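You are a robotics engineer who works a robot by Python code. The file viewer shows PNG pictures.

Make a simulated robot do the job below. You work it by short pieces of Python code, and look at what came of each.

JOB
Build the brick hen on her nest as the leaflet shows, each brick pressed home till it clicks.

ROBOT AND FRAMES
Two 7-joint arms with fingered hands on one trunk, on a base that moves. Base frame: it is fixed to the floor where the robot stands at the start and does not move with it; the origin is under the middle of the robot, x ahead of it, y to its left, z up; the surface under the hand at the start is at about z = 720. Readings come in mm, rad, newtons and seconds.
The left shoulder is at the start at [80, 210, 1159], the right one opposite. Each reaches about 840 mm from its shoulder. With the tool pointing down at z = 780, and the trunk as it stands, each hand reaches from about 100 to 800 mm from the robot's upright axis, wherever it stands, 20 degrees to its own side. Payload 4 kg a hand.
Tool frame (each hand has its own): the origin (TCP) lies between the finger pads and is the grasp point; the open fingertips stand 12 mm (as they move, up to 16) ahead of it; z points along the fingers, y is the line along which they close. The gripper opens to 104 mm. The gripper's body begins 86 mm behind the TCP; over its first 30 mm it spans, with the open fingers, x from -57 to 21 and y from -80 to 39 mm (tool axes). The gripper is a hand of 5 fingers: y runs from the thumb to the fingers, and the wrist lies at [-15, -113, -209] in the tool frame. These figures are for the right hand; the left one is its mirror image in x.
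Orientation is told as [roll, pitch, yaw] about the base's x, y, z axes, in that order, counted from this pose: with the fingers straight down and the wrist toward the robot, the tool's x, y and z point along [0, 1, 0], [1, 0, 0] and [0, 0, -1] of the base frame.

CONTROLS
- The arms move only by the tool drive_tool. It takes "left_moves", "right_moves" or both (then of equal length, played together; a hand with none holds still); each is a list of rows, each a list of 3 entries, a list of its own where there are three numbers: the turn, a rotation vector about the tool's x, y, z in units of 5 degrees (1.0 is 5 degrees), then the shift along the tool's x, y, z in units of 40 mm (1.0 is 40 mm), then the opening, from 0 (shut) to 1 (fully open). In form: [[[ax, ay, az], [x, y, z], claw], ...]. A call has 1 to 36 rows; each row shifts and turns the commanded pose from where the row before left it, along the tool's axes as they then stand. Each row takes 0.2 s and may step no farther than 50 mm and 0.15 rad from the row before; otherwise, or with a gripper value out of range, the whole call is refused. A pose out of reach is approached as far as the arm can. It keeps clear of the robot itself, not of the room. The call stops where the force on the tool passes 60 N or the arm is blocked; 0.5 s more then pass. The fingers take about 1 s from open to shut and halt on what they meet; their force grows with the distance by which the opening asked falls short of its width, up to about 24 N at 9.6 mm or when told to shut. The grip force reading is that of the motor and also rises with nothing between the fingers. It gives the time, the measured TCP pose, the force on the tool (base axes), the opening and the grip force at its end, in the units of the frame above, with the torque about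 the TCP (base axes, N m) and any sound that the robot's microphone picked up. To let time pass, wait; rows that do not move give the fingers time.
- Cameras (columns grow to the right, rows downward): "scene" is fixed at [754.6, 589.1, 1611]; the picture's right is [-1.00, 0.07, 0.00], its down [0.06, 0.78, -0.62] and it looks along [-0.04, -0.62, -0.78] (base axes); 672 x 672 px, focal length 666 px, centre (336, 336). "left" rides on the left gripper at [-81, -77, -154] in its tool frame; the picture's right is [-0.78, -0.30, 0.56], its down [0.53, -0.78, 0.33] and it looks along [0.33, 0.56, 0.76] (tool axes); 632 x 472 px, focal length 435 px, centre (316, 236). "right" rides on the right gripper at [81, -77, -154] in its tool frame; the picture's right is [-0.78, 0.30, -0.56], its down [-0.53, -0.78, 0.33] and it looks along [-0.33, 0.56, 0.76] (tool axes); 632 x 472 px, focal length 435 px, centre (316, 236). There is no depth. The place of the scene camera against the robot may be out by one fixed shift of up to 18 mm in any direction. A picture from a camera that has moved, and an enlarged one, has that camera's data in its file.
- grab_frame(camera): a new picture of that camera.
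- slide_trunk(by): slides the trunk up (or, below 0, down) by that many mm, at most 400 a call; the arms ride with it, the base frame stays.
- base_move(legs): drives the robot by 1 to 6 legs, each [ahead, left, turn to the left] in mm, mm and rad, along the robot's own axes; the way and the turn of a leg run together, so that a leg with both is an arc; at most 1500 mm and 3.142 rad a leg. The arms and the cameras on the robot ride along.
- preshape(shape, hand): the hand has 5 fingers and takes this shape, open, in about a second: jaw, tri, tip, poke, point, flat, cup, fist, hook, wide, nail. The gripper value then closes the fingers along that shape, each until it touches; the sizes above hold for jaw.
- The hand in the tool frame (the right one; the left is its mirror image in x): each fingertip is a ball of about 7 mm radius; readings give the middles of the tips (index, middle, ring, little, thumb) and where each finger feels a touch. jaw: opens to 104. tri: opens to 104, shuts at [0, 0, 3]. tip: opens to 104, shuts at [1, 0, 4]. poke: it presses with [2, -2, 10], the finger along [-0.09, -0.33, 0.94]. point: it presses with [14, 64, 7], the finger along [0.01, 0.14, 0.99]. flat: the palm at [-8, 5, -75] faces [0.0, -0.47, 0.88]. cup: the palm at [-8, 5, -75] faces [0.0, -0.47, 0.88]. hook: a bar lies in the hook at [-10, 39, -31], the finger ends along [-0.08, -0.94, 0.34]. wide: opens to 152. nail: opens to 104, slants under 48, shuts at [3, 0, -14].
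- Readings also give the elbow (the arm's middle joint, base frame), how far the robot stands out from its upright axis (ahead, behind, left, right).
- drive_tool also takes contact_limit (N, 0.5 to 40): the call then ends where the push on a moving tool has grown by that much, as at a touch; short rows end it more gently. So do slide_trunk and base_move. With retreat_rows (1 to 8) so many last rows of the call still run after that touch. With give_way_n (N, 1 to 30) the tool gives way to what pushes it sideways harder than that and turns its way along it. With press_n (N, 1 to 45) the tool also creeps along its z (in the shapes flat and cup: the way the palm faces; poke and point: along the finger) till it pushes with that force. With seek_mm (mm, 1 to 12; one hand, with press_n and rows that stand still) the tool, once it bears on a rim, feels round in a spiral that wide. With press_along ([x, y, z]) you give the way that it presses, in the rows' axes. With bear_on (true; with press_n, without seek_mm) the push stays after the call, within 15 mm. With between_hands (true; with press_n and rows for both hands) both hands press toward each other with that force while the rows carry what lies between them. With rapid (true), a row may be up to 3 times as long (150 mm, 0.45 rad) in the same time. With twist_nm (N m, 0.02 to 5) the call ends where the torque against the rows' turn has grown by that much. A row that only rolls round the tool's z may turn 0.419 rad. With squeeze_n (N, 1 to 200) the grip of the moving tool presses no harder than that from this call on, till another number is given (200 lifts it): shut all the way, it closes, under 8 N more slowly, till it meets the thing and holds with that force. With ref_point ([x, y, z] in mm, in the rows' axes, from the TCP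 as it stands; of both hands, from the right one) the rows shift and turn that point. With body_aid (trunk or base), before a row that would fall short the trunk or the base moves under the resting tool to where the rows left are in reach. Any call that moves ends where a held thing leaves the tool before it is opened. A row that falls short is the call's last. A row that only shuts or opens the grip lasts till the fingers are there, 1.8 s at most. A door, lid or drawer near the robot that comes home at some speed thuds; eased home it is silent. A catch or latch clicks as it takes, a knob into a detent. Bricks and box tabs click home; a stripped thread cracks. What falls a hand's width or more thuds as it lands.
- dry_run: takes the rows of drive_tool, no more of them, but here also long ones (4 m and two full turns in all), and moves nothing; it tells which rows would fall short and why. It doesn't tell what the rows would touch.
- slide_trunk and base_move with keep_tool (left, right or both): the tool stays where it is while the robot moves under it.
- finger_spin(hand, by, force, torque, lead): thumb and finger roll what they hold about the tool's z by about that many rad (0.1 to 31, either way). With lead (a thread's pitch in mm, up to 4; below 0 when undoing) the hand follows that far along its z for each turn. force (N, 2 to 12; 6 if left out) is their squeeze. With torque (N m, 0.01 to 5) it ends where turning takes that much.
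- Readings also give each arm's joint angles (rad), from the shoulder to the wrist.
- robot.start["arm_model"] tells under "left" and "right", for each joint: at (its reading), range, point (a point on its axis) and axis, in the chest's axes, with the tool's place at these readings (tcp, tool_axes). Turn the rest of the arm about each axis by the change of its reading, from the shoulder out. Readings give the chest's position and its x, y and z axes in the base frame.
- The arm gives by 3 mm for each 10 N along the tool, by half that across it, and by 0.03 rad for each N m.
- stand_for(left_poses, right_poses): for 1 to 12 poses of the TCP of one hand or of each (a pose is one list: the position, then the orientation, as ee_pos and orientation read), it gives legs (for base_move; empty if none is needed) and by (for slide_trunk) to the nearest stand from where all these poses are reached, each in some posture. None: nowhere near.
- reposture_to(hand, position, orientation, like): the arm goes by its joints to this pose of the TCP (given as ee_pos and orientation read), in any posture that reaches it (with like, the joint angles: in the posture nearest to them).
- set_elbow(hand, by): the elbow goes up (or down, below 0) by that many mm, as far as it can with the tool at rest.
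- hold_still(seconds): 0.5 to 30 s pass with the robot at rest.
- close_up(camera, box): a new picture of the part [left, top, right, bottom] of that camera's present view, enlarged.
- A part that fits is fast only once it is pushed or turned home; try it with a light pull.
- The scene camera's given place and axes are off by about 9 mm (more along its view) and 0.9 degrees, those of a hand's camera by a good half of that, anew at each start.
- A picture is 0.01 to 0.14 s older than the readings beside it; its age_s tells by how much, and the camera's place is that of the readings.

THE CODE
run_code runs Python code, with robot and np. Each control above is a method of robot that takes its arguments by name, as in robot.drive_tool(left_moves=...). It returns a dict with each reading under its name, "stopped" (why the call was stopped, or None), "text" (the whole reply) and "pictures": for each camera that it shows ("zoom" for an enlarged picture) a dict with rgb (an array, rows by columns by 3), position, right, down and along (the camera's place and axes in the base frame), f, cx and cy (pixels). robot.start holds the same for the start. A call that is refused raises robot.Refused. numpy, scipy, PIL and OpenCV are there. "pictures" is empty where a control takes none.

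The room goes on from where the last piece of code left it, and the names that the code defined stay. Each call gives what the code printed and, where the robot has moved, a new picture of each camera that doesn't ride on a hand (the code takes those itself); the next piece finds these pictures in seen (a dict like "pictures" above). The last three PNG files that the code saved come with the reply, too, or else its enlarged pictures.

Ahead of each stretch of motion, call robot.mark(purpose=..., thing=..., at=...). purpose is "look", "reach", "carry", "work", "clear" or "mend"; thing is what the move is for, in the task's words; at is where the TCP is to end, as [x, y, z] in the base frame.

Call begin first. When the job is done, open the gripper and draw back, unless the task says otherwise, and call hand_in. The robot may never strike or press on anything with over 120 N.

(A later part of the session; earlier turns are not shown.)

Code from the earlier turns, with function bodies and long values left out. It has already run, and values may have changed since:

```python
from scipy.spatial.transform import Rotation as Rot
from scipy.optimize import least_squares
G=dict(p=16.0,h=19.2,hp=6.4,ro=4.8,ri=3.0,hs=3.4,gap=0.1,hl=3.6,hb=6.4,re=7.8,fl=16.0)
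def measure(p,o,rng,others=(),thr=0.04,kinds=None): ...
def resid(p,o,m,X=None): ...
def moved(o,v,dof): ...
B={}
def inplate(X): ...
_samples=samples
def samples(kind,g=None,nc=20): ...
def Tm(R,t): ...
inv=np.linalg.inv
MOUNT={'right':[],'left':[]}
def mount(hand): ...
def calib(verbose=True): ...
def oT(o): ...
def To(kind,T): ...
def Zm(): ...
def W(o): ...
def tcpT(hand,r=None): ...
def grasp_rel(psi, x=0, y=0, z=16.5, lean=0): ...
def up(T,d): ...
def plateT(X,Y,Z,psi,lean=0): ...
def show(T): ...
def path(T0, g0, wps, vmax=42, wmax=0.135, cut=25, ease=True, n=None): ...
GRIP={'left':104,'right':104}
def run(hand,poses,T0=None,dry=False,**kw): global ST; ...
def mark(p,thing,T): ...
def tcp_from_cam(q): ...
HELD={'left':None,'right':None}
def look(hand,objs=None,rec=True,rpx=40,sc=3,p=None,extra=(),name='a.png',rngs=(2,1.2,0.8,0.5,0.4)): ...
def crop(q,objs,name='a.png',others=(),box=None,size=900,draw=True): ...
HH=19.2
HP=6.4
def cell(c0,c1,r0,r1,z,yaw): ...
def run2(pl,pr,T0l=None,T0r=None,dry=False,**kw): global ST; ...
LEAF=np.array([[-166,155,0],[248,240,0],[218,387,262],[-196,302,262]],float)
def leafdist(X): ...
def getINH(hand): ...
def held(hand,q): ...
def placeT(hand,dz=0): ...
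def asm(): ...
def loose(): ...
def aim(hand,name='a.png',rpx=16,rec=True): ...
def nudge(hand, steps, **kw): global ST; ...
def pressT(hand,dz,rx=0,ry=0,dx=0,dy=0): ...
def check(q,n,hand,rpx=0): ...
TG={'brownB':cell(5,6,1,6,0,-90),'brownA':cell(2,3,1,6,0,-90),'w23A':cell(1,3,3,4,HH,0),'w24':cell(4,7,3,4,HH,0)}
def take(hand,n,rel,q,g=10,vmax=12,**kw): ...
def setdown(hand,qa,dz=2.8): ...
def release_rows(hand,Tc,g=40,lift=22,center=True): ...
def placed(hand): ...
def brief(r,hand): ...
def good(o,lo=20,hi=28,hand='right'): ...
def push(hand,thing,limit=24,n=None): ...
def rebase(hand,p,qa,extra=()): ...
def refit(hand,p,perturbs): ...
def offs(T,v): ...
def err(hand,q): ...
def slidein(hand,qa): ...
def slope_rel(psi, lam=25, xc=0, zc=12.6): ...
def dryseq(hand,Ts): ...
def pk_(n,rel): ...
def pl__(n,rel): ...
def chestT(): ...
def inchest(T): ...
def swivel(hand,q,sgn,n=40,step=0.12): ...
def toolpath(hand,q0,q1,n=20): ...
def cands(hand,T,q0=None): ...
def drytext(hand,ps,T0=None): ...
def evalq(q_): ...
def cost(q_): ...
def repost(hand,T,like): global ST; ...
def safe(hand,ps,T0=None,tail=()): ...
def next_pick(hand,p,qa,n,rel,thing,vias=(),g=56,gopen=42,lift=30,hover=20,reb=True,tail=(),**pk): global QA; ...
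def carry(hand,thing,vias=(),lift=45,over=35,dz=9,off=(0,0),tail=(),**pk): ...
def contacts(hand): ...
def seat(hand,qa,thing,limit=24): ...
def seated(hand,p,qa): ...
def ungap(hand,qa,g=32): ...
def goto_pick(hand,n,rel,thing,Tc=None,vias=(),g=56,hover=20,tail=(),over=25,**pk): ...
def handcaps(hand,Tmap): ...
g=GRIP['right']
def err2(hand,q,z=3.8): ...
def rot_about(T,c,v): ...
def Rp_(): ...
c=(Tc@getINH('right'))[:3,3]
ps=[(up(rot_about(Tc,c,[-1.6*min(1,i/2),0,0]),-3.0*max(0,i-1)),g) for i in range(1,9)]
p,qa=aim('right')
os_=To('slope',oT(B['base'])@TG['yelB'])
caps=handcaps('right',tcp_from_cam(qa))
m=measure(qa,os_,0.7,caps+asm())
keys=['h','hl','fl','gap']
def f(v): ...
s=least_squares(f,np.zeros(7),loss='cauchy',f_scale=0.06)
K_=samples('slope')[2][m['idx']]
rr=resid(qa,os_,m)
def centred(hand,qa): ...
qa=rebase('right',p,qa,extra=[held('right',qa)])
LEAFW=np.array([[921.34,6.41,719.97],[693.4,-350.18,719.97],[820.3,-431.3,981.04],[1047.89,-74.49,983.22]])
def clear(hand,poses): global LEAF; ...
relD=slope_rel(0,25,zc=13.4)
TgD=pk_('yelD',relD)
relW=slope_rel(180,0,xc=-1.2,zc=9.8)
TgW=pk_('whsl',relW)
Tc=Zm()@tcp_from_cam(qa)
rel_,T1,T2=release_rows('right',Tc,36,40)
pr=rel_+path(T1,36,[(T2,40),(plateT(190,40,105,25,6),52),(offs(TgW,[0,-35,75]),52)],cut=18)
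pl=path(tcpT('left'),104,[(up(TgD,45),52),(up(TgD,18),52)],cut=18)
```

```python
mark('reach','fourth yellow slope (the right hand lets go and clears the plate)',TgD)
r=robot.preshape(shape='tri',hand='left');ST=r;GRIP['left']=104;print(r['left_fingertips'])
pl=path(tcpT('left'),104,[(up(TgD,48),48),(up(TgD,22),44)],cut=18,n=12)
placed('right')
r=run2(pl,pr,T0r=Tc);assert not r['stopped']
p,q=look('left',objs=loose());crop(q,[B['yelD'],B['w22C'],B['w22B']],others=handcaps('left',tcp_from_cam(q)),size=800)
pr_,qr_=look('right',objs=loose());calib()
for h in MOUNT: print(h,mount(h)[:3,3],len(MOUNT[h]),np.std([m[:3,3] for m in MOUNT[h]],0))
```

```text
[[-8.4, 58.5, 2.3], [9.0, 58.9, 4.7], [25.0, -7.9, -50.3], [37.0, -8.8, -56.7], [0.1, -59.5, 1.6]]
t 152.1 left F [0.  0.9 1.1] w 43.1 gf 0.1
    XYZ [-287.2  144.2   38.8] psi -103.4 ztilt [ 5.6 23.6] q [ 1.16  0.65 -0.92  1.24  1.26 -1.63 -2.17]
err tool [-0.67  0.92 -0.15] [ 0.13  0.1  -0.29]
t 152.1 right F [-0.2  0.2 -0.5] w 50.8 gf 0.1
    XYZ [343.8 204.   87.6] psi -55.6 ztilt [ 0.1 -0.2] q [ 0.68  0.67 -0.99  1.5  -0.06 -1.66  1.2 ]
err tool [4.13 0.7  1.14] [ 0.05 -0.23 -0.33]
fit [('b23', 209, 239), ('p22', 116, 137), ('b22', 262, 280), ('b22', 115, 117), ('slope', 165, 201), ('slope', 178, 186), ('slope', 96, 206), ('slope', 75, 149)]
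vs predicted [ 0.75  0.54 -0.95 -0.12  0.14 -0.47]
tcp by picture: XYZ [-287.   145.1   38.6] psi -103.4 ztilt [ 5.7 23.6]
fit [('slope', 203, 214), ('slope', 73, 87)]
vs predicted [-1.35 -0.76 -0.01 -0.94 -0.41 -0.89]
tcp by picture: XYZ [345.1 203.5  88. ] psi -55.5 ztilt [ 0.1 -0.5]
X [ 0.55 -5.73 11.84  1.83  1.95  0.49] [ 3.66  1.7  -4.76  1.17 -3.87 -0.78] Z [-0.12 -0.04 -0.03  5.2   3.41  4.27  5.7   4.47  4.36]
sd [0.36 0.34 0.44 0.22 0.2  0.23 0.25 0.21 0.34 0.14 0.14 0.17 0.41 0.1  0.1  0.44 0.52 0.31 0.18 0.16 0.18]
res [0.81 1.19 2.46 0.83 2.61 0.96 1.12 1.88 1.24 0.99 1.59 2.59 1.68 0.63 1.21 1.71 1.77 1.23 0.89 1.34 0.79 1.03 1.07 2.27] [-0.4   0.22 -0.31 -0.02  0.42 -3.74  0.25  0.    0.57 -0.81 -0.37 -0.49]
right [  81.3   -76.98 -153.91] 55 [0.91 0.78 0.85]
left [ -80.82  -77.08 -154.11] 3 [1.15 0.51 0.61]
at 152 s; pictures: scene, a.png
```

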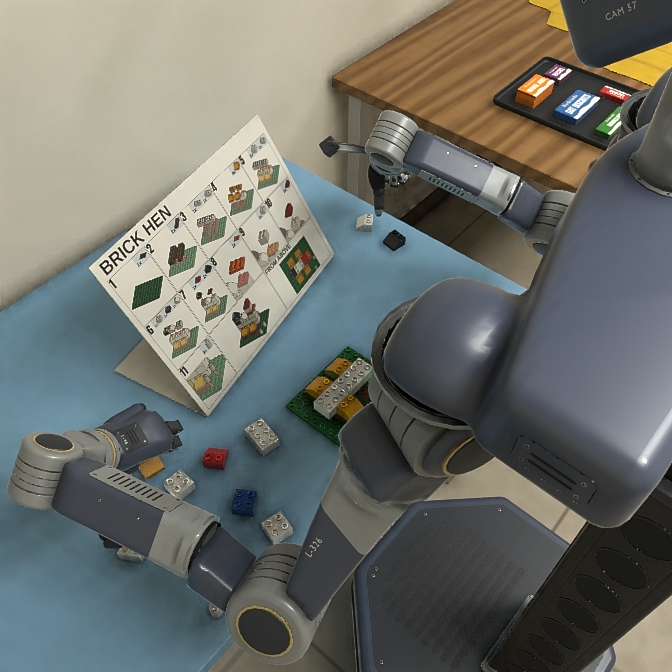

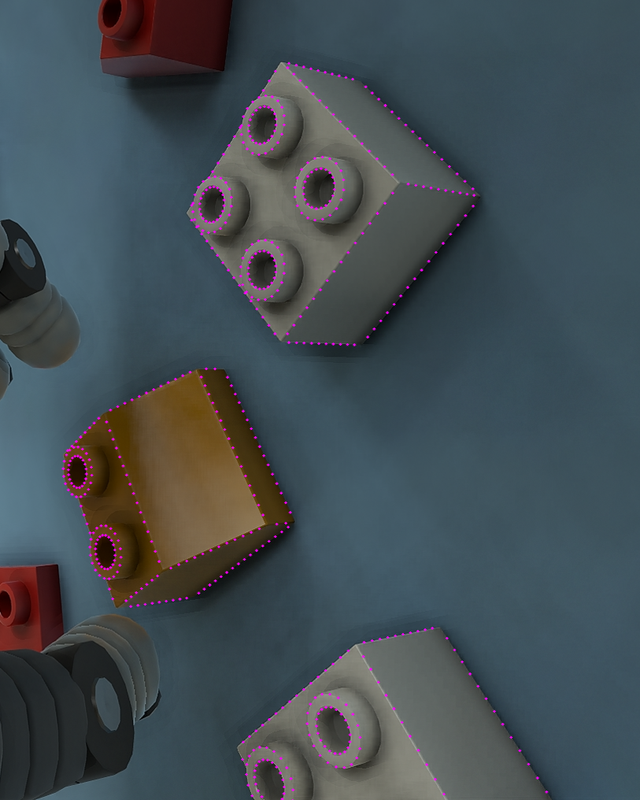

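```python
o=take('left','yelD',relD,q);contacts('left');good(o,20,29,'left')
p,qa=carry('left','fourth yellow slope to the front right of the nest',vias=[plateT(-150,30,92,-97,-25),plateT(-15,-42,90,-91,-25)],lift=50,over=33,dz=10,off=(1.5,-3.5))
contacts('left')
```

```text
t 153.2 left F [-0.6 -0.2 -0.7] w 43.1 gf 0.1
    XYZ [-286.3  144.7   18.6] psi -104.1 ztilt [ 5.9 23.5] q [ 1.15  0.63 -0.92  1.19  1.25 -1.6  -2.23]
err tool [ 0.8   1.74 -1.49] [-0.16  0.03  0.33]
t 154.5 left F [ 0.7 -0.3 -0.2] w 22.0 gf 24.4 | left_mean force [-0.07, -0.15, 0.18] | left_touch [[-8.7, 15.4, 4.6], [9.9, 14.9, 3.7], None, None, [-0.3, -16.4, 3.3]]
    XYZ [-286.4  144.6   18.7] psi -104.1 ztilt [ 5.8 23.5] q [ 1.15  0.63 -0.92  1.19  1.25 -1.6  -2.23]
in hand [(122, 157, 0.057)] at [-6.41 -1.3  16.34] change [ 0.55 -1.3  -0.58 -0.47  0.44  0.68]
tilt on table [-0.66  0.04]
tips in brick [[7.5, 21.1, 10.7], [-9.2, 22.2, 18.5], [-0.3, -21.1, 14.3]]
rows 13 leaflet 74 XYZ [ 18.6 -36.5  53.2] psi -90.7 ztilt [ 0.7 23.8]
t 158.9 left F [-0.3 -1.1  0.4] w 21.8 gf 24.2 | left_touch [[-7.8, 14.9, 4.2], [8.1, 15.0, 4.4], None, None, [-0.1, -16.3, 2.9]]
    XYZ [ 18.2 -34.5  51.4] psi -90.6 ztilt [ 0.9 23.8] q [ 0.46 -0.52 -0.64  2.14  0.34 -1.28 -1.67]
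err tool [ 1.09 -0.48  2.41] [-0.17  0.   -0.14]
in hand [(110, 155, 0.068)] at [-6.02 -1.27 17.03] change [-0.81 -0.01 -0.21 -0.02  0.45 -1.51]
fit [('base', 484, 512), ('b26', 76, 96), ('b26', 25, 38), ('b23', 30, 30), ('b24', 155, 183), ('slope', 67, 97)]
vs predicted [ 0.17  2.38 -1.56  2.   -0.58  0.56]
tcp by picture: XYZ [ 16.9 -35.   51.2] psi -90.9 ztilt [ 1.1 23.7]
held - target (plate axes): shift [-0.14 -1.38  7.57] turn deg [ 0.36 -0.28 -1.76]
tips in brick [[6.3, 19.6, 10.5], [-9.2, 21.5, 18.8], [0.8, -21.2, 14.7]]
at 159 s; pictures: scene, b.png, a.png
```

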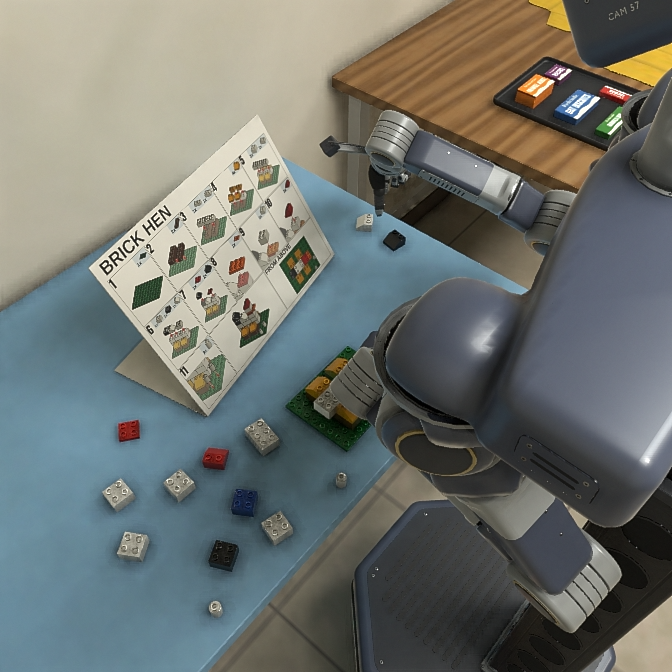

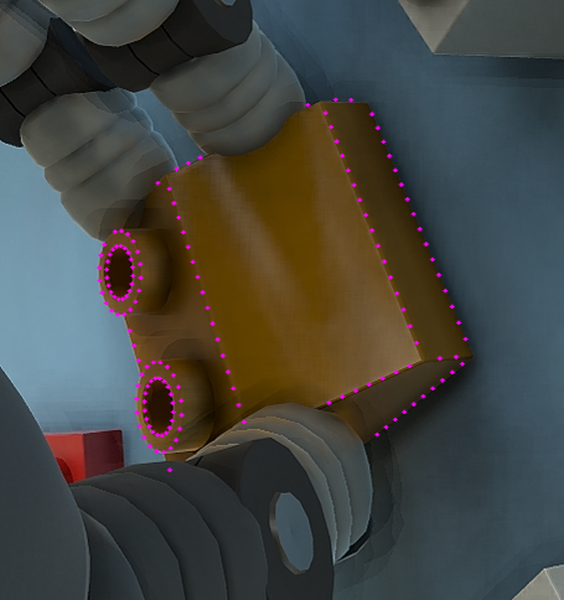

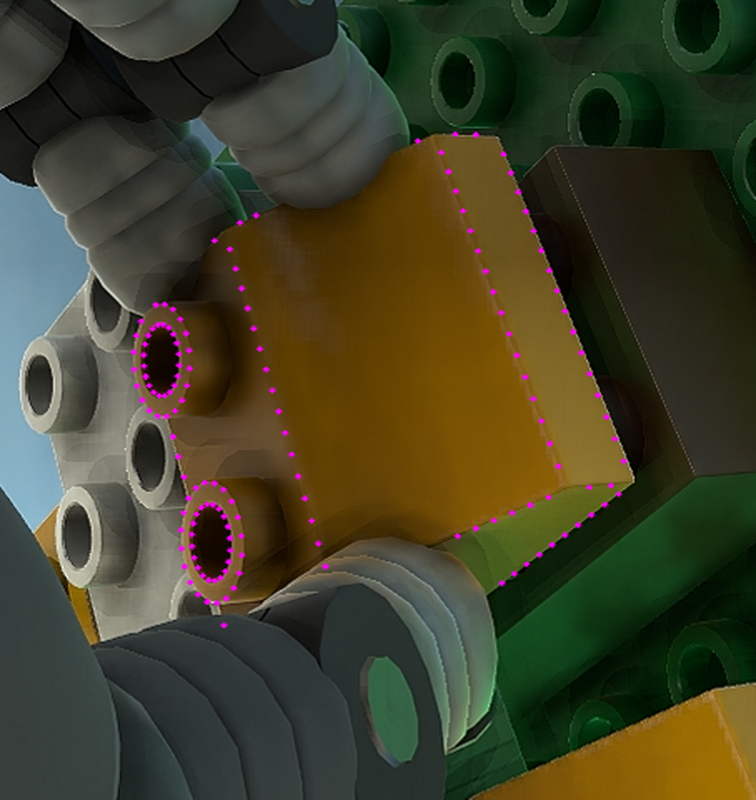

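```python
def slidein(hand,qa):
    s,t=err2(hand,qa,4.2);F=max(0,ST[hand+'_ft_force'][2]);u=F/2.2+0.3;d=-s[:2]*1.1
    nudge(hand,[(0,0,u),(d[0],d[1],0),(0,0,-1.5)]);return aim(hand)
def push(hand,thing,limit=24,n=None):
    mark('work','press the %s home'%thing,placeT(hand))
    n=n or int(np.ceil((limit/1.7+6)/3.0))
    r=nudge(hand,[(0,0,-3.0)]*n+[(0,0,0)],contact_limit=limit);CLICK[HELD[hand]]=r.get('heard')
    return aim(hand)
CLICK={}
def seat(hand,qa,thing,limit=24):
    mark('carry',thing,placeT(hand))
    setdown(hand,qa);p,qa=aim(hand);print('err2',err2(hand,qa))
    if not centred(hand,qa):
        s,t=err2(hand,qa)
        if np.hypot(*s[:2])<2.2 and abs(t).max()<2.2 and s[2]<4.9: p,qa=slidein(hand,qa);print('err2',err2(hand,qa))
    if centred(hand,qa): p,qa=push(hand,thing,limit)
    else: print('NOT PRESSED')
    return p,qa
p,qa=seat('left',qa,'fourth yellow slope',21);contacts('left')
```

```text
t 160.3 left F [ 1.1  0.2 -0.6] w 21.9 gf 23.5 | left_touch [[-8.4, 15.6, 4.0], [8.6, 15.1, 3.7], None, None, [-0.2, -16.1, 3.4]]
    XYZ [ 16.5 -33.8  48.4] psi -88.7 ztilt [-0.2 23.5] q [ 0.46 -0.53 -0.65  2.14  0.32 -1.25 -1.64]
err tool [ 0.53 -0.66 -1.94] [ 0.33  0.03 -0.33]
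in hand [(106, 153, 0.075)] at [-6.01 -0.82 16.97] change [ 0.05 -0.02  0.09  0.01 -0.08  0.18]
fit [('base', 495, 522), ('b26', 69, 95), ('b26', 25, 38), ('b23', 29, 30), ('b24', 171, 186), ('slope', 60, 93)]
vs predicted [ 0.69  2.81 -2.06  1.32  0.47  0.31]
tcp by picture: XYZ [ 15.9 -34.   48.4] psi -89.1 ztilt [ 0.  23.5]
held - target (plate axes): shift [-0.83 -0.54  4.8 ] turn deg [-0.04  0.03  0.28]
err2 (array([-0.33,  0.53,  3.87]), array([-0.04,  0.03,  0.28]))
t 162.2 left F [ 0.4 -0.3  5.5] w 21.9 gf 24.2 STOP: stopped in row 7 (left hand): the force on the tool changed by as much as was asked; the commanded pose now li | left_touch [[-8.3, 15.5, 3.8], [7.4, 15.1, 4.6], None, None, [1.5, -16.9, 2.7]] | heard click
    XYZ [ 17.  -33.   43.5] psi -88.3 ztilt [-0.1 23.9] q [ 0.45 -0.53 -0.64  2.12  0.33 -1.22 -1.66]
force plate axes [-0.05  0.5   5.5 ]
in hand [(111, 152, 0.073)] at [-6.18 -1.11 16.75] change [ 0.4  -0.54  0.33 -0.25 -1.16 -2.08]
fit [('base', 470, 504), ('b26', 62, 90), ('b26', 23, 34), ('b24', 186, 219), ('slope', 45, 75)]
vs predicted [ 0.32 -0.48 -2.08 -1.42 -0.55 -1.72]
tcp by picture: XYZ [ 16.9 -33.3  43.4] psi -87.9 ztilt [-0.2 23.9]
held - target (plate axes): shift [ 0.02  0.01 -0.06] turn deg [-0.75  0.01 -0.68]
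tips in brick [[7.6, 20.4, 10.4], [-8.6, 19.4, 17.5], [0.1, -20.7, 15.8]]
at 162 s; pictures: scene, a.png
```

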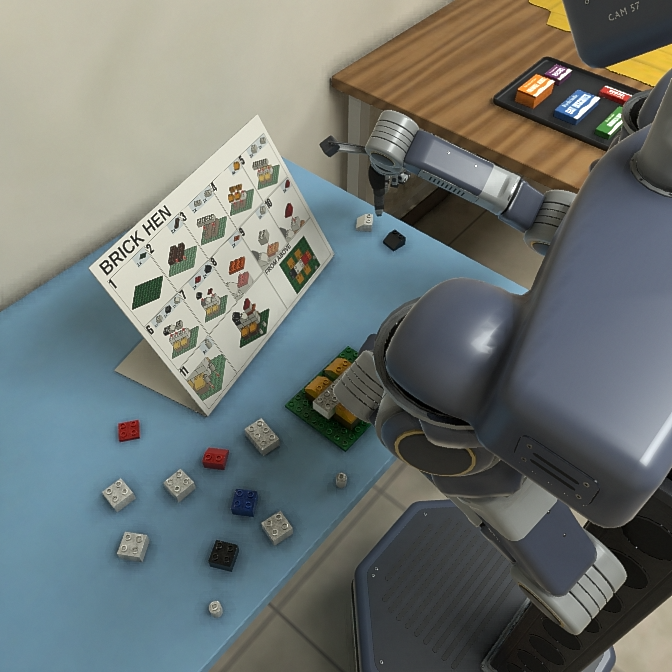

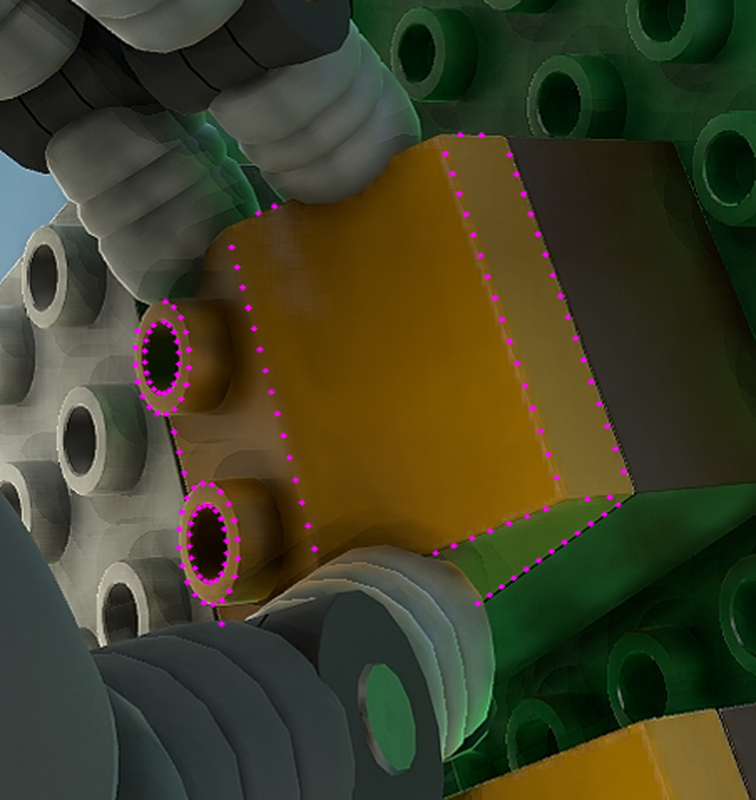

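```python
TG.update(w23B=cell(3,5,3,4,2*HH,180),w22B=cell(1,2,3,4,2*HH,0),w22C=cell(6,7,3,4,2*HH,0),black=cell(1,2,3,4,3*HH,-90),w22D=cell(6,7,3,4,3*HH,-90),whsl=cell(3,4,3,4,3*HH,0),
 blsl=cell(1,2,3,4,4*HH,0),redpl=cell(6,7,3,4,4*HH,0),orange=cell(6,8,3,4,4*HH+HP,0),w22A=cell(6,7,3,4,4*HH+2*HP,90),redsl=cell(6,7,3,4,5*HH+2*HP,180),eggA=cell(8,8,7,7,0,0),eggB=cell(9,9,5,5,0,0))
REL=dict(w23B=grasp_rel(180,0,0,18.4),w22B=grasp_rel(0,0,0,18.4),w22C=grasp_rel(0,0,0,18.4),black=grasp_rel(90,0,0,18.4),w22D=grasp_rel(90,0,0,18.4),w22A=grasp_rel(-90,0,0,18.4))
qa=rebase('left',p,qa,extra=[held('left',qa)])
r=ungap('left',qa);placed('left')
p,qa=look('left',objs=asm(),rec=False,rpx=30);qa=rebase('left',p,qa)
o=check(qa,'yelD','left')
for n in REL: print(n,show(pk_(n,REL[n])),'|',show(pl__(n,REL[n])))
seq=[up(tcpT('left'),40)]
for n in ('w23B','w22B','w22C','black','w22D'):
    a,b_=pk_(n,REL[n]),pl__(n,REL[n]);seq+=[up(a,60),a,up(a,90),up(b_,35),b_,up(b_,35)]
dryseq('left',seq[:19])
```

```text
fit [('p23', 51, 58), ('slope', 85, 144)]
vs predicted [-0.83 -0.82 -2.72 -0.99  0.36  0.29]
tcp by picture: XYZ [ 17.4 -33.6  44.5] psi -88.2 ztilt [-0.4 23.9]
plate moved False [ 1.73  1.48 -0.97  0.02  0.14 -0.42]
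t 165.4 left F [-0.3 -1.  -1.2] w 31.9 gf 0.1
    XYZ [ 14.8 -40.4  53.7] psi -88.3 ztilt [-0.5 23.5] q [ 0.44 -0.54 -0.65  2.16  0.3  -1.26 -1.63]
err tool [-2.87 -1.83  1.48] [ 0.32 -0.38  0.5 ]
fit [('base', 503, 532), ('b26', 64, 91), ('b26', 22, 32), ('b24', 216, 267), ('slope', 16, 63), ('slope', 25, 42), ('slope', 133, 185)]
vs predicted [-2.4  -4.89  3.3  -3.68 -0.77 -3.16]
tcp by picture: XYZ [ 20.7 -38.2  54.3] psi -87.4 ztilt [-0.8 23.5]
fit [('p23', 165, 182), ('slope', 93, 166)]
vs predicted [ 1.46 -2.45 -0.37 -1.04 -0.8  -0.75]
tcp by picture: XYZ [ 17.2 -41.4  53.2] psi -88.1 ztilt [-0.5 23.6]
plate moved False [-3.84 -0.9  -0.62  0.01  0.12 -0.93]
yelD [(148, 173, 0.041)] shift [-0.12 -0.23  0.23] turn [ 0.47 -0.05 -0.27]
w23B XYZ [-144.6   45.6   18.4] psi -99.8 ztilt [-0.  0.] | XYZ [-8.   0.  63.2] psi -0.0 ztilt [-0.  0.]
w22B XYZ [-282.2   78.6   18.4] psi -2.1 ztilt [-0.  0.] | XYZ [-48.    0.   63.3] psi 0.0 ztilt [-0.  0.]
w22C XYZ [-350.4  132.9   18.4] psi -4.8 ztilt [-0.  0.] | XYZ [32.   0.  63.2] psi 0.0 ztilt [-0.  0.]
black XYZ [-310.7  -47.8   18.4] psi 27.7 ztilt [-0.  0.] | XYZ [-48.    0.   82.5] psi 0.0 ztilt [-0.  0.]
w22D XYZ [-384.6   55.    18.4] psi 32.4 ztilt [-0.  0.] | XYZ [32.   0.  82.5] psi 0.0 ztilt [-0.  0.]
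w22A XYZ [-234.4  -75.1   18.4] psi -103.4 ztilt [-0.  0.] | XYZ [ 32.    0.  114.5] psi 0.0 ztilt [-0.  0.]
every row is in reach
at 165 s; pictures: scene, 1322_zoom.png, 1323_zoom.png, 1324_zoom.png
```

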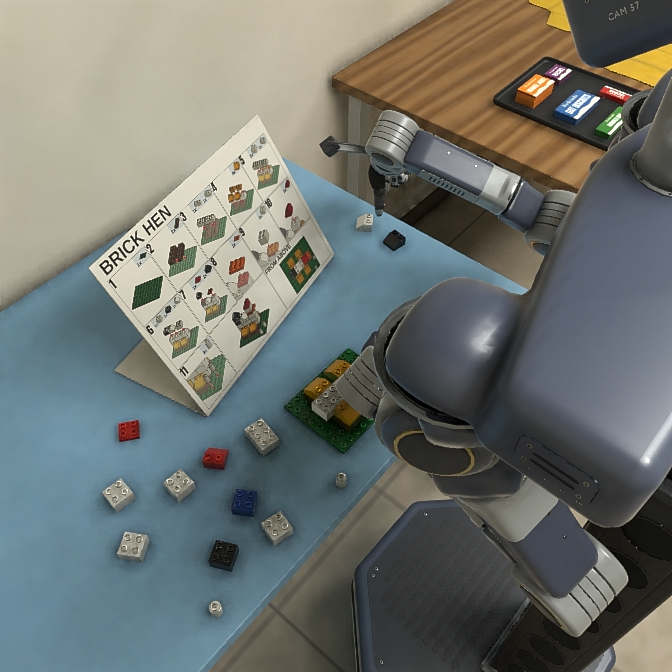

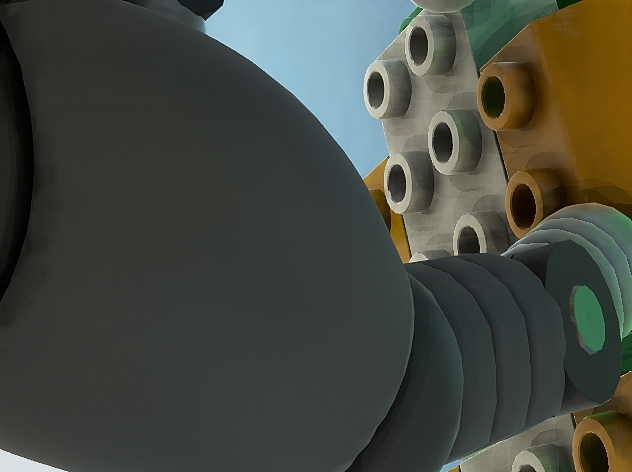

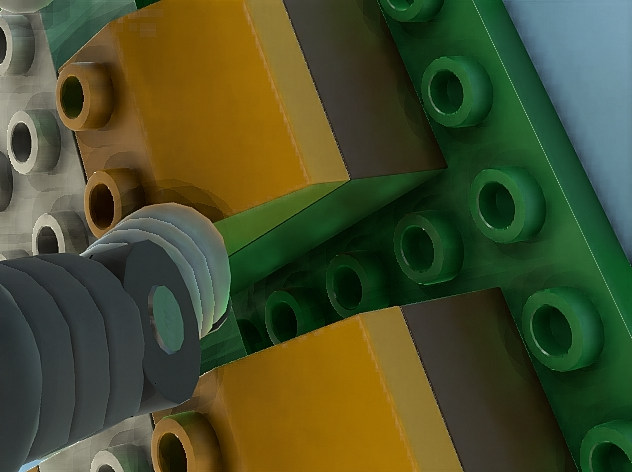

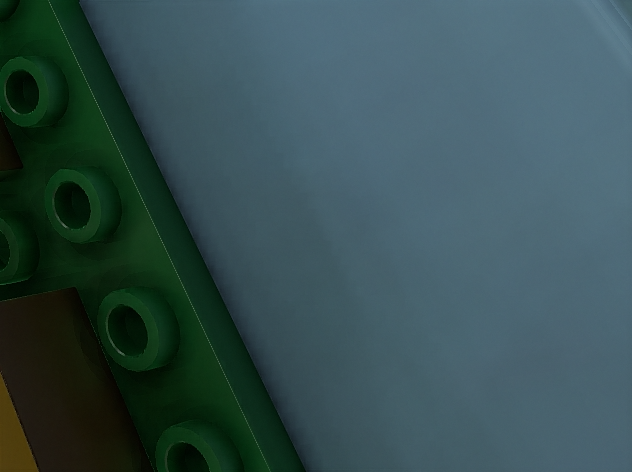

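```python
Tc=Zm()@tcp_from_cam(qa);n='w23B';rel=REL[n]
def tl(n,rel): return [up(pk_(n,rel),80),up(pl__(n,rel),35),pl__(n,rel)]
q=goto_pick('left',n,rel,'second white 2x3 brick',Tc,vias=[offs(Tc,[-4,-6,30]),plateT(-85,10,88,-95,-8)],g=46,tail=tl(n,rel))
o=take('left',n,rel,q);contacts('left');good(o,19,29,'left')
p,qa=carry('left','white 2x3 brick onto the middle of the body',vias=[plateT(-85,25,104,-55)],lift=62,over=32,dz=10)
```

```text
rows 8 leaflet 89 XYZ [-144.6   45.6   18.4] psi -99.8 ztilt [-0.  0.]
t 167.4 left F [-0.8 -0.4 -1. ] w 43.6 gf 0.1
    XYZ [-147.4   44.2   38.1] psi -99.9 ztilt [ 0.1 -0. ] q [ 0.69  0.3  -0.55  1.59  0.84 -1.96 -1.63]
err tool [-1.88 -2.54  0.27] [-0.12 -0.01  0.13]
fit [('b23', 343, 384), ('b22', 53, 69), ('slope', 131, 207), ('slope', 111, 203), ('egg', 87, 96)]
vs predicted [ 0.01 -1.23 -1.23  0.57 -0.22 -0.11]
tcp by picture: XYZ [-146.5   43.4   38.9] psi -100.0 ztilt [ 0.1 -0.1]
t 168.7 left F [ 1.1 -0.9  0. ] w 43.6 gf 0.0
    XYZ [-143.3   45.1   17.9] psi -99.9 ztilt [ 0.1 -0. ] q [ 0.69  0.28 -0.56  1.54  0.81 -1.91 -1.67]
err tool [-0.3   1.37  0.45] [-0.12 -0.01  0.12]
t 169.8 left F [-0.3  0.8  0. ] w 25.1 gf 23.7 | left_mean force [-0.03, -0.36, 0.36] | left_touch [[-9.8, 15.5, 3.4], [8.5, 15.5, 3.4], None, None, [-0.2, -14.5, 3.5]]
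    XYZ [-144.1   47.5   16.5] psi -99.9 ztilt [ 0.1 -0. ] q [ 0.69  0.28 -0.56  1.54  0.81 -1.91 -1.68]
in hand [(309, 342, 0.035)] at [-1.32  0.82 16.02] change [-1.32 -0.82  2.38  0.87 -0.73  0.53]
tilt on table [-1.2   0.14]
tips in brick [[-7.4, -20.5, 11.8], [9.1, -20.0, 11.8], [1.9, 20.9, 13.2]]
rows 17 leaflet 90 XYZ [-9.5 -1.  70.8] psi -0.5 ztilt [0.7 0.9]
t 173.6 left F [ 0.7 -0.8 -0.1] w 23.9 gf 24.1 | left_touch [[-9.2, 15.9, 3.5], [7.9, 16.3, 3.2], None, None, [0.5, -14.5, 2.9]]
    XYZ [-8.9 -1.3 71.3] psi -0.7 ztilt [0.2 1.1] q [ 0.49 -0.44 -1.03  2.13 -0.63 -1.24  0.38]
err tool [-0.59 -0.21 -0.42] [-0.2   0.49  0.17]
in hand [(293, 340, 0.029)] at [-1.77  0.71 16.31] change [-0.26  0.17 -0.29 -0.2  -0.02 -1.12]
fit [('base', 636, 750), ('b26', 107, 115), ('b26', 38, 47), ('b23', 11, 50), ('b24', 243, 274), ('slope', 118, 122), ('slope', 28, 52), ('slope', 187, 214)]
vs predicted [-1.19  0.26  0.33  0.05  0.69 -0.46]
tcp by picture: XYZ [-7.8 -0.4 71.4] psi -0.6 ztilt [0.4 1. ]
held - target (plate axes): shift [ 2.07  0.58 10.22] turn deg [ 0.28  0.32 -1.15]
at 174 s; pictures: scene, b.png, a.png
```

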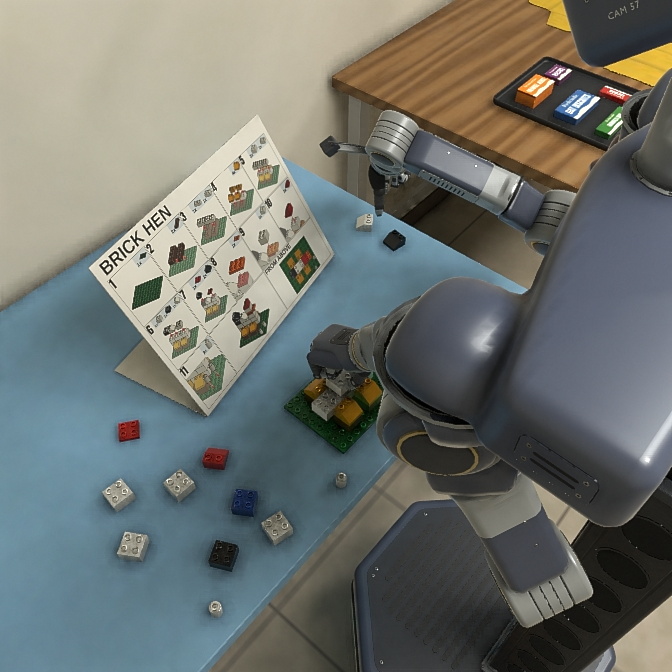

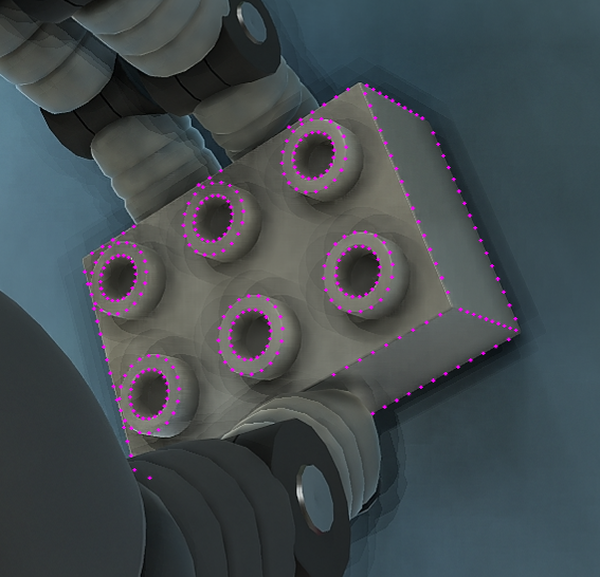

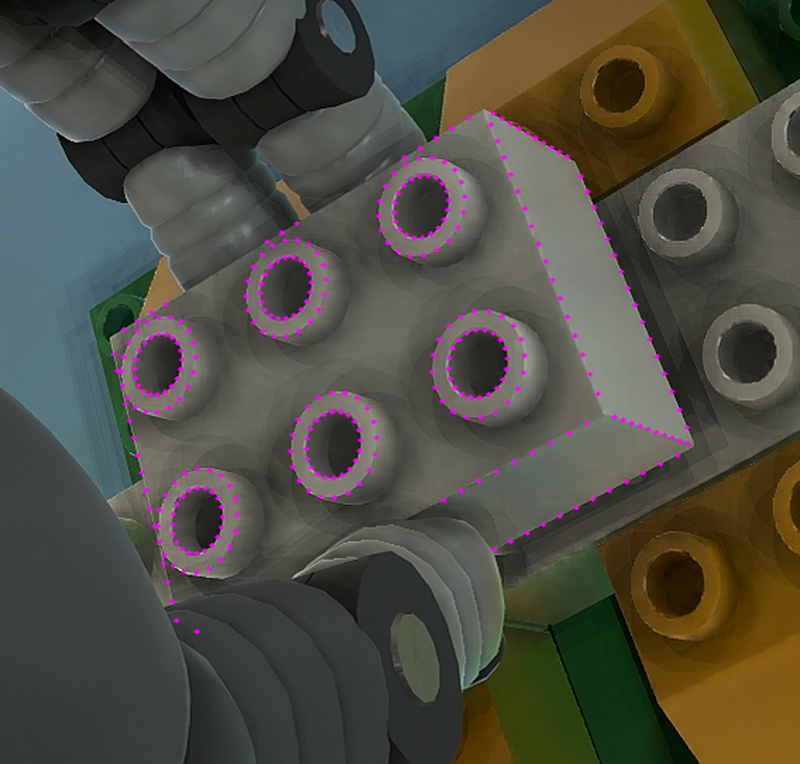

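```python
p,qa=seat('left',qa,'second white 2x3 brick',28)
```

```text
t 174.8 left F [-1.  -1.   2.4] w 24.0 gf 23.6 | left_touch [[-9.0, 15.6, 4.3], [8.8, 16.2, 3.4], None, None, [-1.1, -14.7, 2.9]]
    XYZ [-10.4  -1.6  64.5] psi 0.7 ztilt [1.  0.9] q [ 0.49 -0.46 -1.    2.12 -0.62 -1.22  0.39]
err tool [ 0.46 -0.67 -0.55] [-0.16 -0.23 -0.15]
in hand [(309, 344, 0.027)] at [-1.8   0.58 15.91] change [ 0.02  0.2   0.27  0.53 -0.1  -0.01]
fit [('base', 636, 741), ('b26', 106, 115), ('b26', 40, 46), ('b23', 12, 55), ('b24', 248, 273), ('slope', 132, 142), ('slope', 18, 18), ('slope', 27, 41), ('slope', 193, 214)]
vs predicted [-0.49 -0.48  1.27 -0.31  0.87 -0.93]
tcp by picture: XYZ [-10.    0.   64.9] psi 0.8 ztilt [1.1 0.8]
held - target (plate axes): shift [0.06 0.86 4.2 ] turn deg [-0.41 -0.27  0.18]
err2 (array([-0.1 ,  1.  ,  3.86]), array([-0.41, -0.27,  0.18]))
t 175.6 left F [0.6 0.3 1.8] w 24.0 gf 23.7 | left_touch [[-8.6, 15.7, 3.6], [7.8, 15.8, 2.4], None, None, [-0.4, -14.3, 3.4]]
    XYZ [-11.6  -2.5  63.3] psi 0.7 ztilt [0.9 0.9] q [ 0.48 -0.46 -1.    2.12 -0.63 -1.21  0.39]
force plate axes [-0.63  0.22  1.8 ]
in hand [(300, 343, 0.025)] at [-1.83  0.77 15.97] change [ 0.15 -0.18 -0.14 -0.51 -0.25 -0.1 ]
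fit [('base', 660, 752), ('b26', 105, 114), ('b26', 44, 49), ('b23', 12, 60), ('b24', 248, 271), ('slope', 143, 152), ('slope', 33, 41), ('slope', 24, 38), ('slope', 190, 214)]
vs predicted [-1.08 -0.38  0.69  0.57  0.42 -0.76]
tcp by picture: XYZ [-10.1  -1.2  64.3] psi 0.8 ztilt [1.1 0.8]
held - target (plate axes): shift [ 0.06 -0.12  3.53] turn deg [0.13 0.01 0.05]
err2 (array([ 0.19, -0.23,  3.8 ]), array([0.13, 0.01, 0.05]))
t 177.7 left F [0.6 0.3 4.6] w 24.0 gf 23.7 STOP: stopped in row 8 (left hand): the force on the tool changed by as much as was asked; the commanded pose now li | left_touch [[-9.3, 14.8, 3.2], [9.7, 14.6, 3.0], None, None, [0.8, -16.1, 1.8]] | heard click
    XYZ [-10.5   0.3  60. ] psi 0.6 ztilt [0.8 1.3] q [ 0.47 -0.46 -0.99  2.1  -0.63 -1.19  0.4 ]
force plate axes [-0.63  0.22  4.6 ]
in hand [(318, 348, 0.028)] at [-1.34 -0.53 15.09] change [0.52 1.18 0.85 0.55 0.13 0.06]
fit [('base', 637, 730), ('b26', 107, 114), ('b26', 25, 36), ('b23', 17, 69), ('b24', 228, 258), ('slope', 142, 153), ('slope', 33, 49), ('slope', 17, 31), ('slope', 176, 207)]
vs predicted [-0.16 -1.48  0.85 -0.03  0.03 -1.  ]
tcp by picture: XYZ [-9.6  0.1 59.9] psi 0.7 ztilt [1.  1.3]
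held - target (plate axes): shift [ 0.03 -0.09  0.03] turn deg [ 0.01 -0.07  0.04]
at 178 s; pictures: scene, a.png
```

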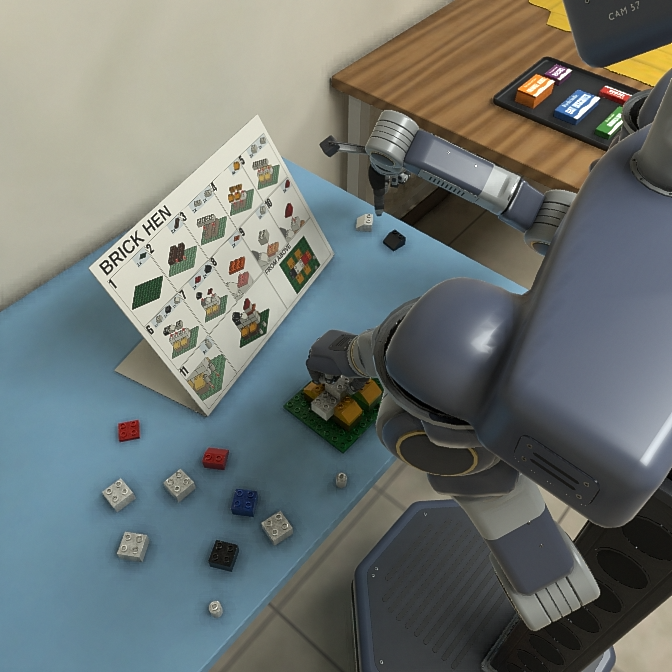

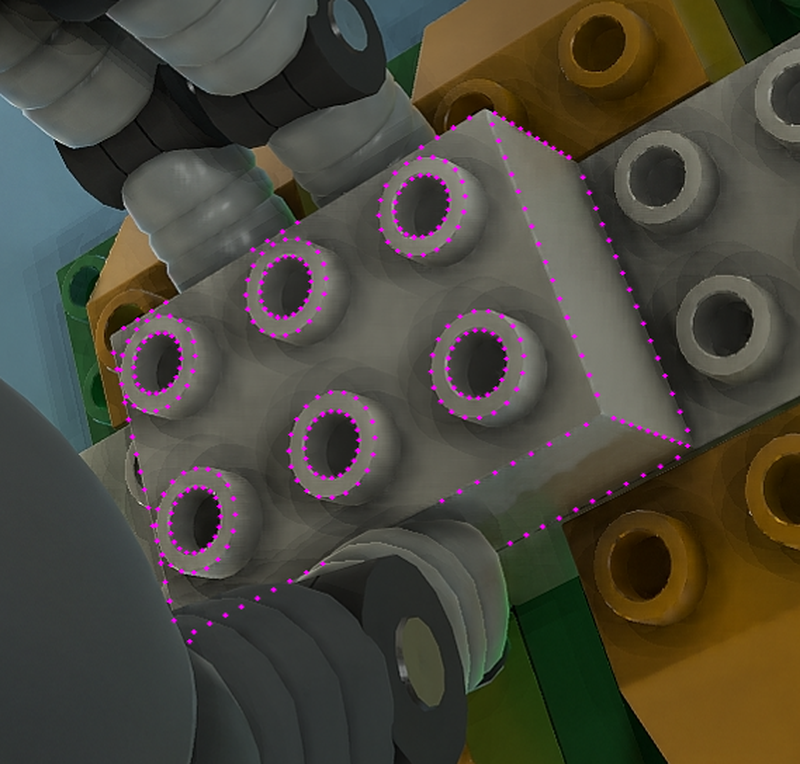

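```python
for k_ in REL: REL[k_][2,3]=18.7
n='w22B';rel=REL[n]
q=next_pick('left',p,qa,n,rel,'white 2x2 brick',vias=[plateT(-150,40,95,0)],g=52,lift=34,tail=tl(n,rel))
o=take('left',n,rel,q);contacts('left');good(o,19,29,'left')
p,qa=carry('left','white 2x2 brick onto the tail end of the body',vias=[plateT(-130,25,102,0)],lift=55,over=33,dz=10,off=(-4,0))
```

```text
fit [('p22', 14, 221), ('b22', 25, 215), ('b22', 6, 54), ('slope', 35, 143)]
vs predicted [-0.08  0.31  0.52  3.09  3.88  2.42]
tcp by picture: XYZ [-8.1 -0.3 58.9] psi -0.4 ztilt [1.4 1.1]
plate moved False [-0.61 -1.68  0.1  -0.05  0.11 -0.15]
rows 14 leaflet 78 XYZ [-281.8   79.6   18.7] psi -2.0 ztilt [ 0. -0.]
t 182.2 left F [-0.9  0.1  0.9] w 51.1 gf 0.1
    XYZ [-282.4   77.4   37.5] psi -1.7 ztilt [-0.2 -0.5] q [ 0.85 -0.03 -0.31  1.9   0.33 -1.33 -0.56]
err tool [ 0.62 -2.21  1.16] [ 0.53  0.17 -0.22]
fit [('p22', 245, 253), ('b22', 259, 286), ('b22', 121, 276), ('slope', 209, 222)]
vs predicted [ 0.19 -0.41  0.18  0.11 -0.08  0.25]
tcp by picture: XYZ [-282.7   77.9   37.2] psi -1.7 ztilt [-0.1 -0.6]
t 183.4 left F [ 0.4 -0.2  0.7] w 51.1 gf 0.0
    XYZ [-282.3   78.9   18.5] psi -1.6 ztilt [-0.2  0.1] q [ 0.85 -0.05 -0.3   1.85  0.34 -1.25 -0.6 ]
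err tool [ 0.57 -0.64  0.17] [-0.1   0.17 -0.33]
t 184.7 left F [ 0.  -1.   0.5] w 24.0 gf 23.8 | left_mean force [0.0, 0.05, 0.43] | left_touch [[-8.5, 16.2, 3.5], [8.9, 15.5, 3.9], None, None, [0.1, -15.7, 2.7]]
    XYZ [-282.3   78.9   18.4] psi -1.6 ztilt [-0.2  0.1] q [ 0.85 -0.05 -0.3   1.85  0.34 -1.25 -0.6 ]
in hand [(220, 238, 0.029)] at [ 0.36 -0.24 18.44] change [-0.36 -0.24  0.26 -0.48  1.13  2.07]
tilt on table [-0.65 -1.18]
tips in brick [[9.0, 19.7, 14.7], [-9.0, 19.5, 14.4], [-0.4, -20.9, 14.9]]
rows 10 leaflet 96 XYZ [-52.    0.1  73.3] psi -2.1 ztilt [1.1 0.5]
t 187.2 left F [ 0.3 -0.1  0.2] w 22.8 gf 23.0 | left_touch [[-8.4, 15.0, 3.4], [9.1, 15.0, 3.9], None, None, [0.8, -16.1, 3.4]]
    XYZ [-51.5  -2.1  74.3] psi -2.3 ztilt [1.3 0.4] q [ 0.51 -0.52 -0.81  2.23 -0.43 -1.18  0.1 ]
err tool [-0.61 -2.14 -0.97] [ 0.06 -0.14  0.27]
in hand [(214, 233, 0.026)] at [ 1.23 -0.41 18.72] change [-0.85 -0.17 -0.25  0.06  0.14 -3.16]
fit [('base', 594, 725), ('b26', 51, 52), ('b26', 89, 103), ('b23', 45, 62), ('b24', 236, 258), ('slope', 128, 137), ('slope', 89, 110), ('slope', 193, 214), ('slope', 178, 190), ('b23', 364, 390)]
vs predicted [-0.6  -2.09  1.09  0.81  0.89  0.33]
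tcp by picture: XYZ [-50.8   1.   73.5] psi -2.6 ztilt [1.4 0.4]
held - target (plate axes): shift [-3.61  0.83  9.87] turn deg [ 0.03 -0.11 -3.67]
at 187 s; pictures: scene, b.png, a.png
```

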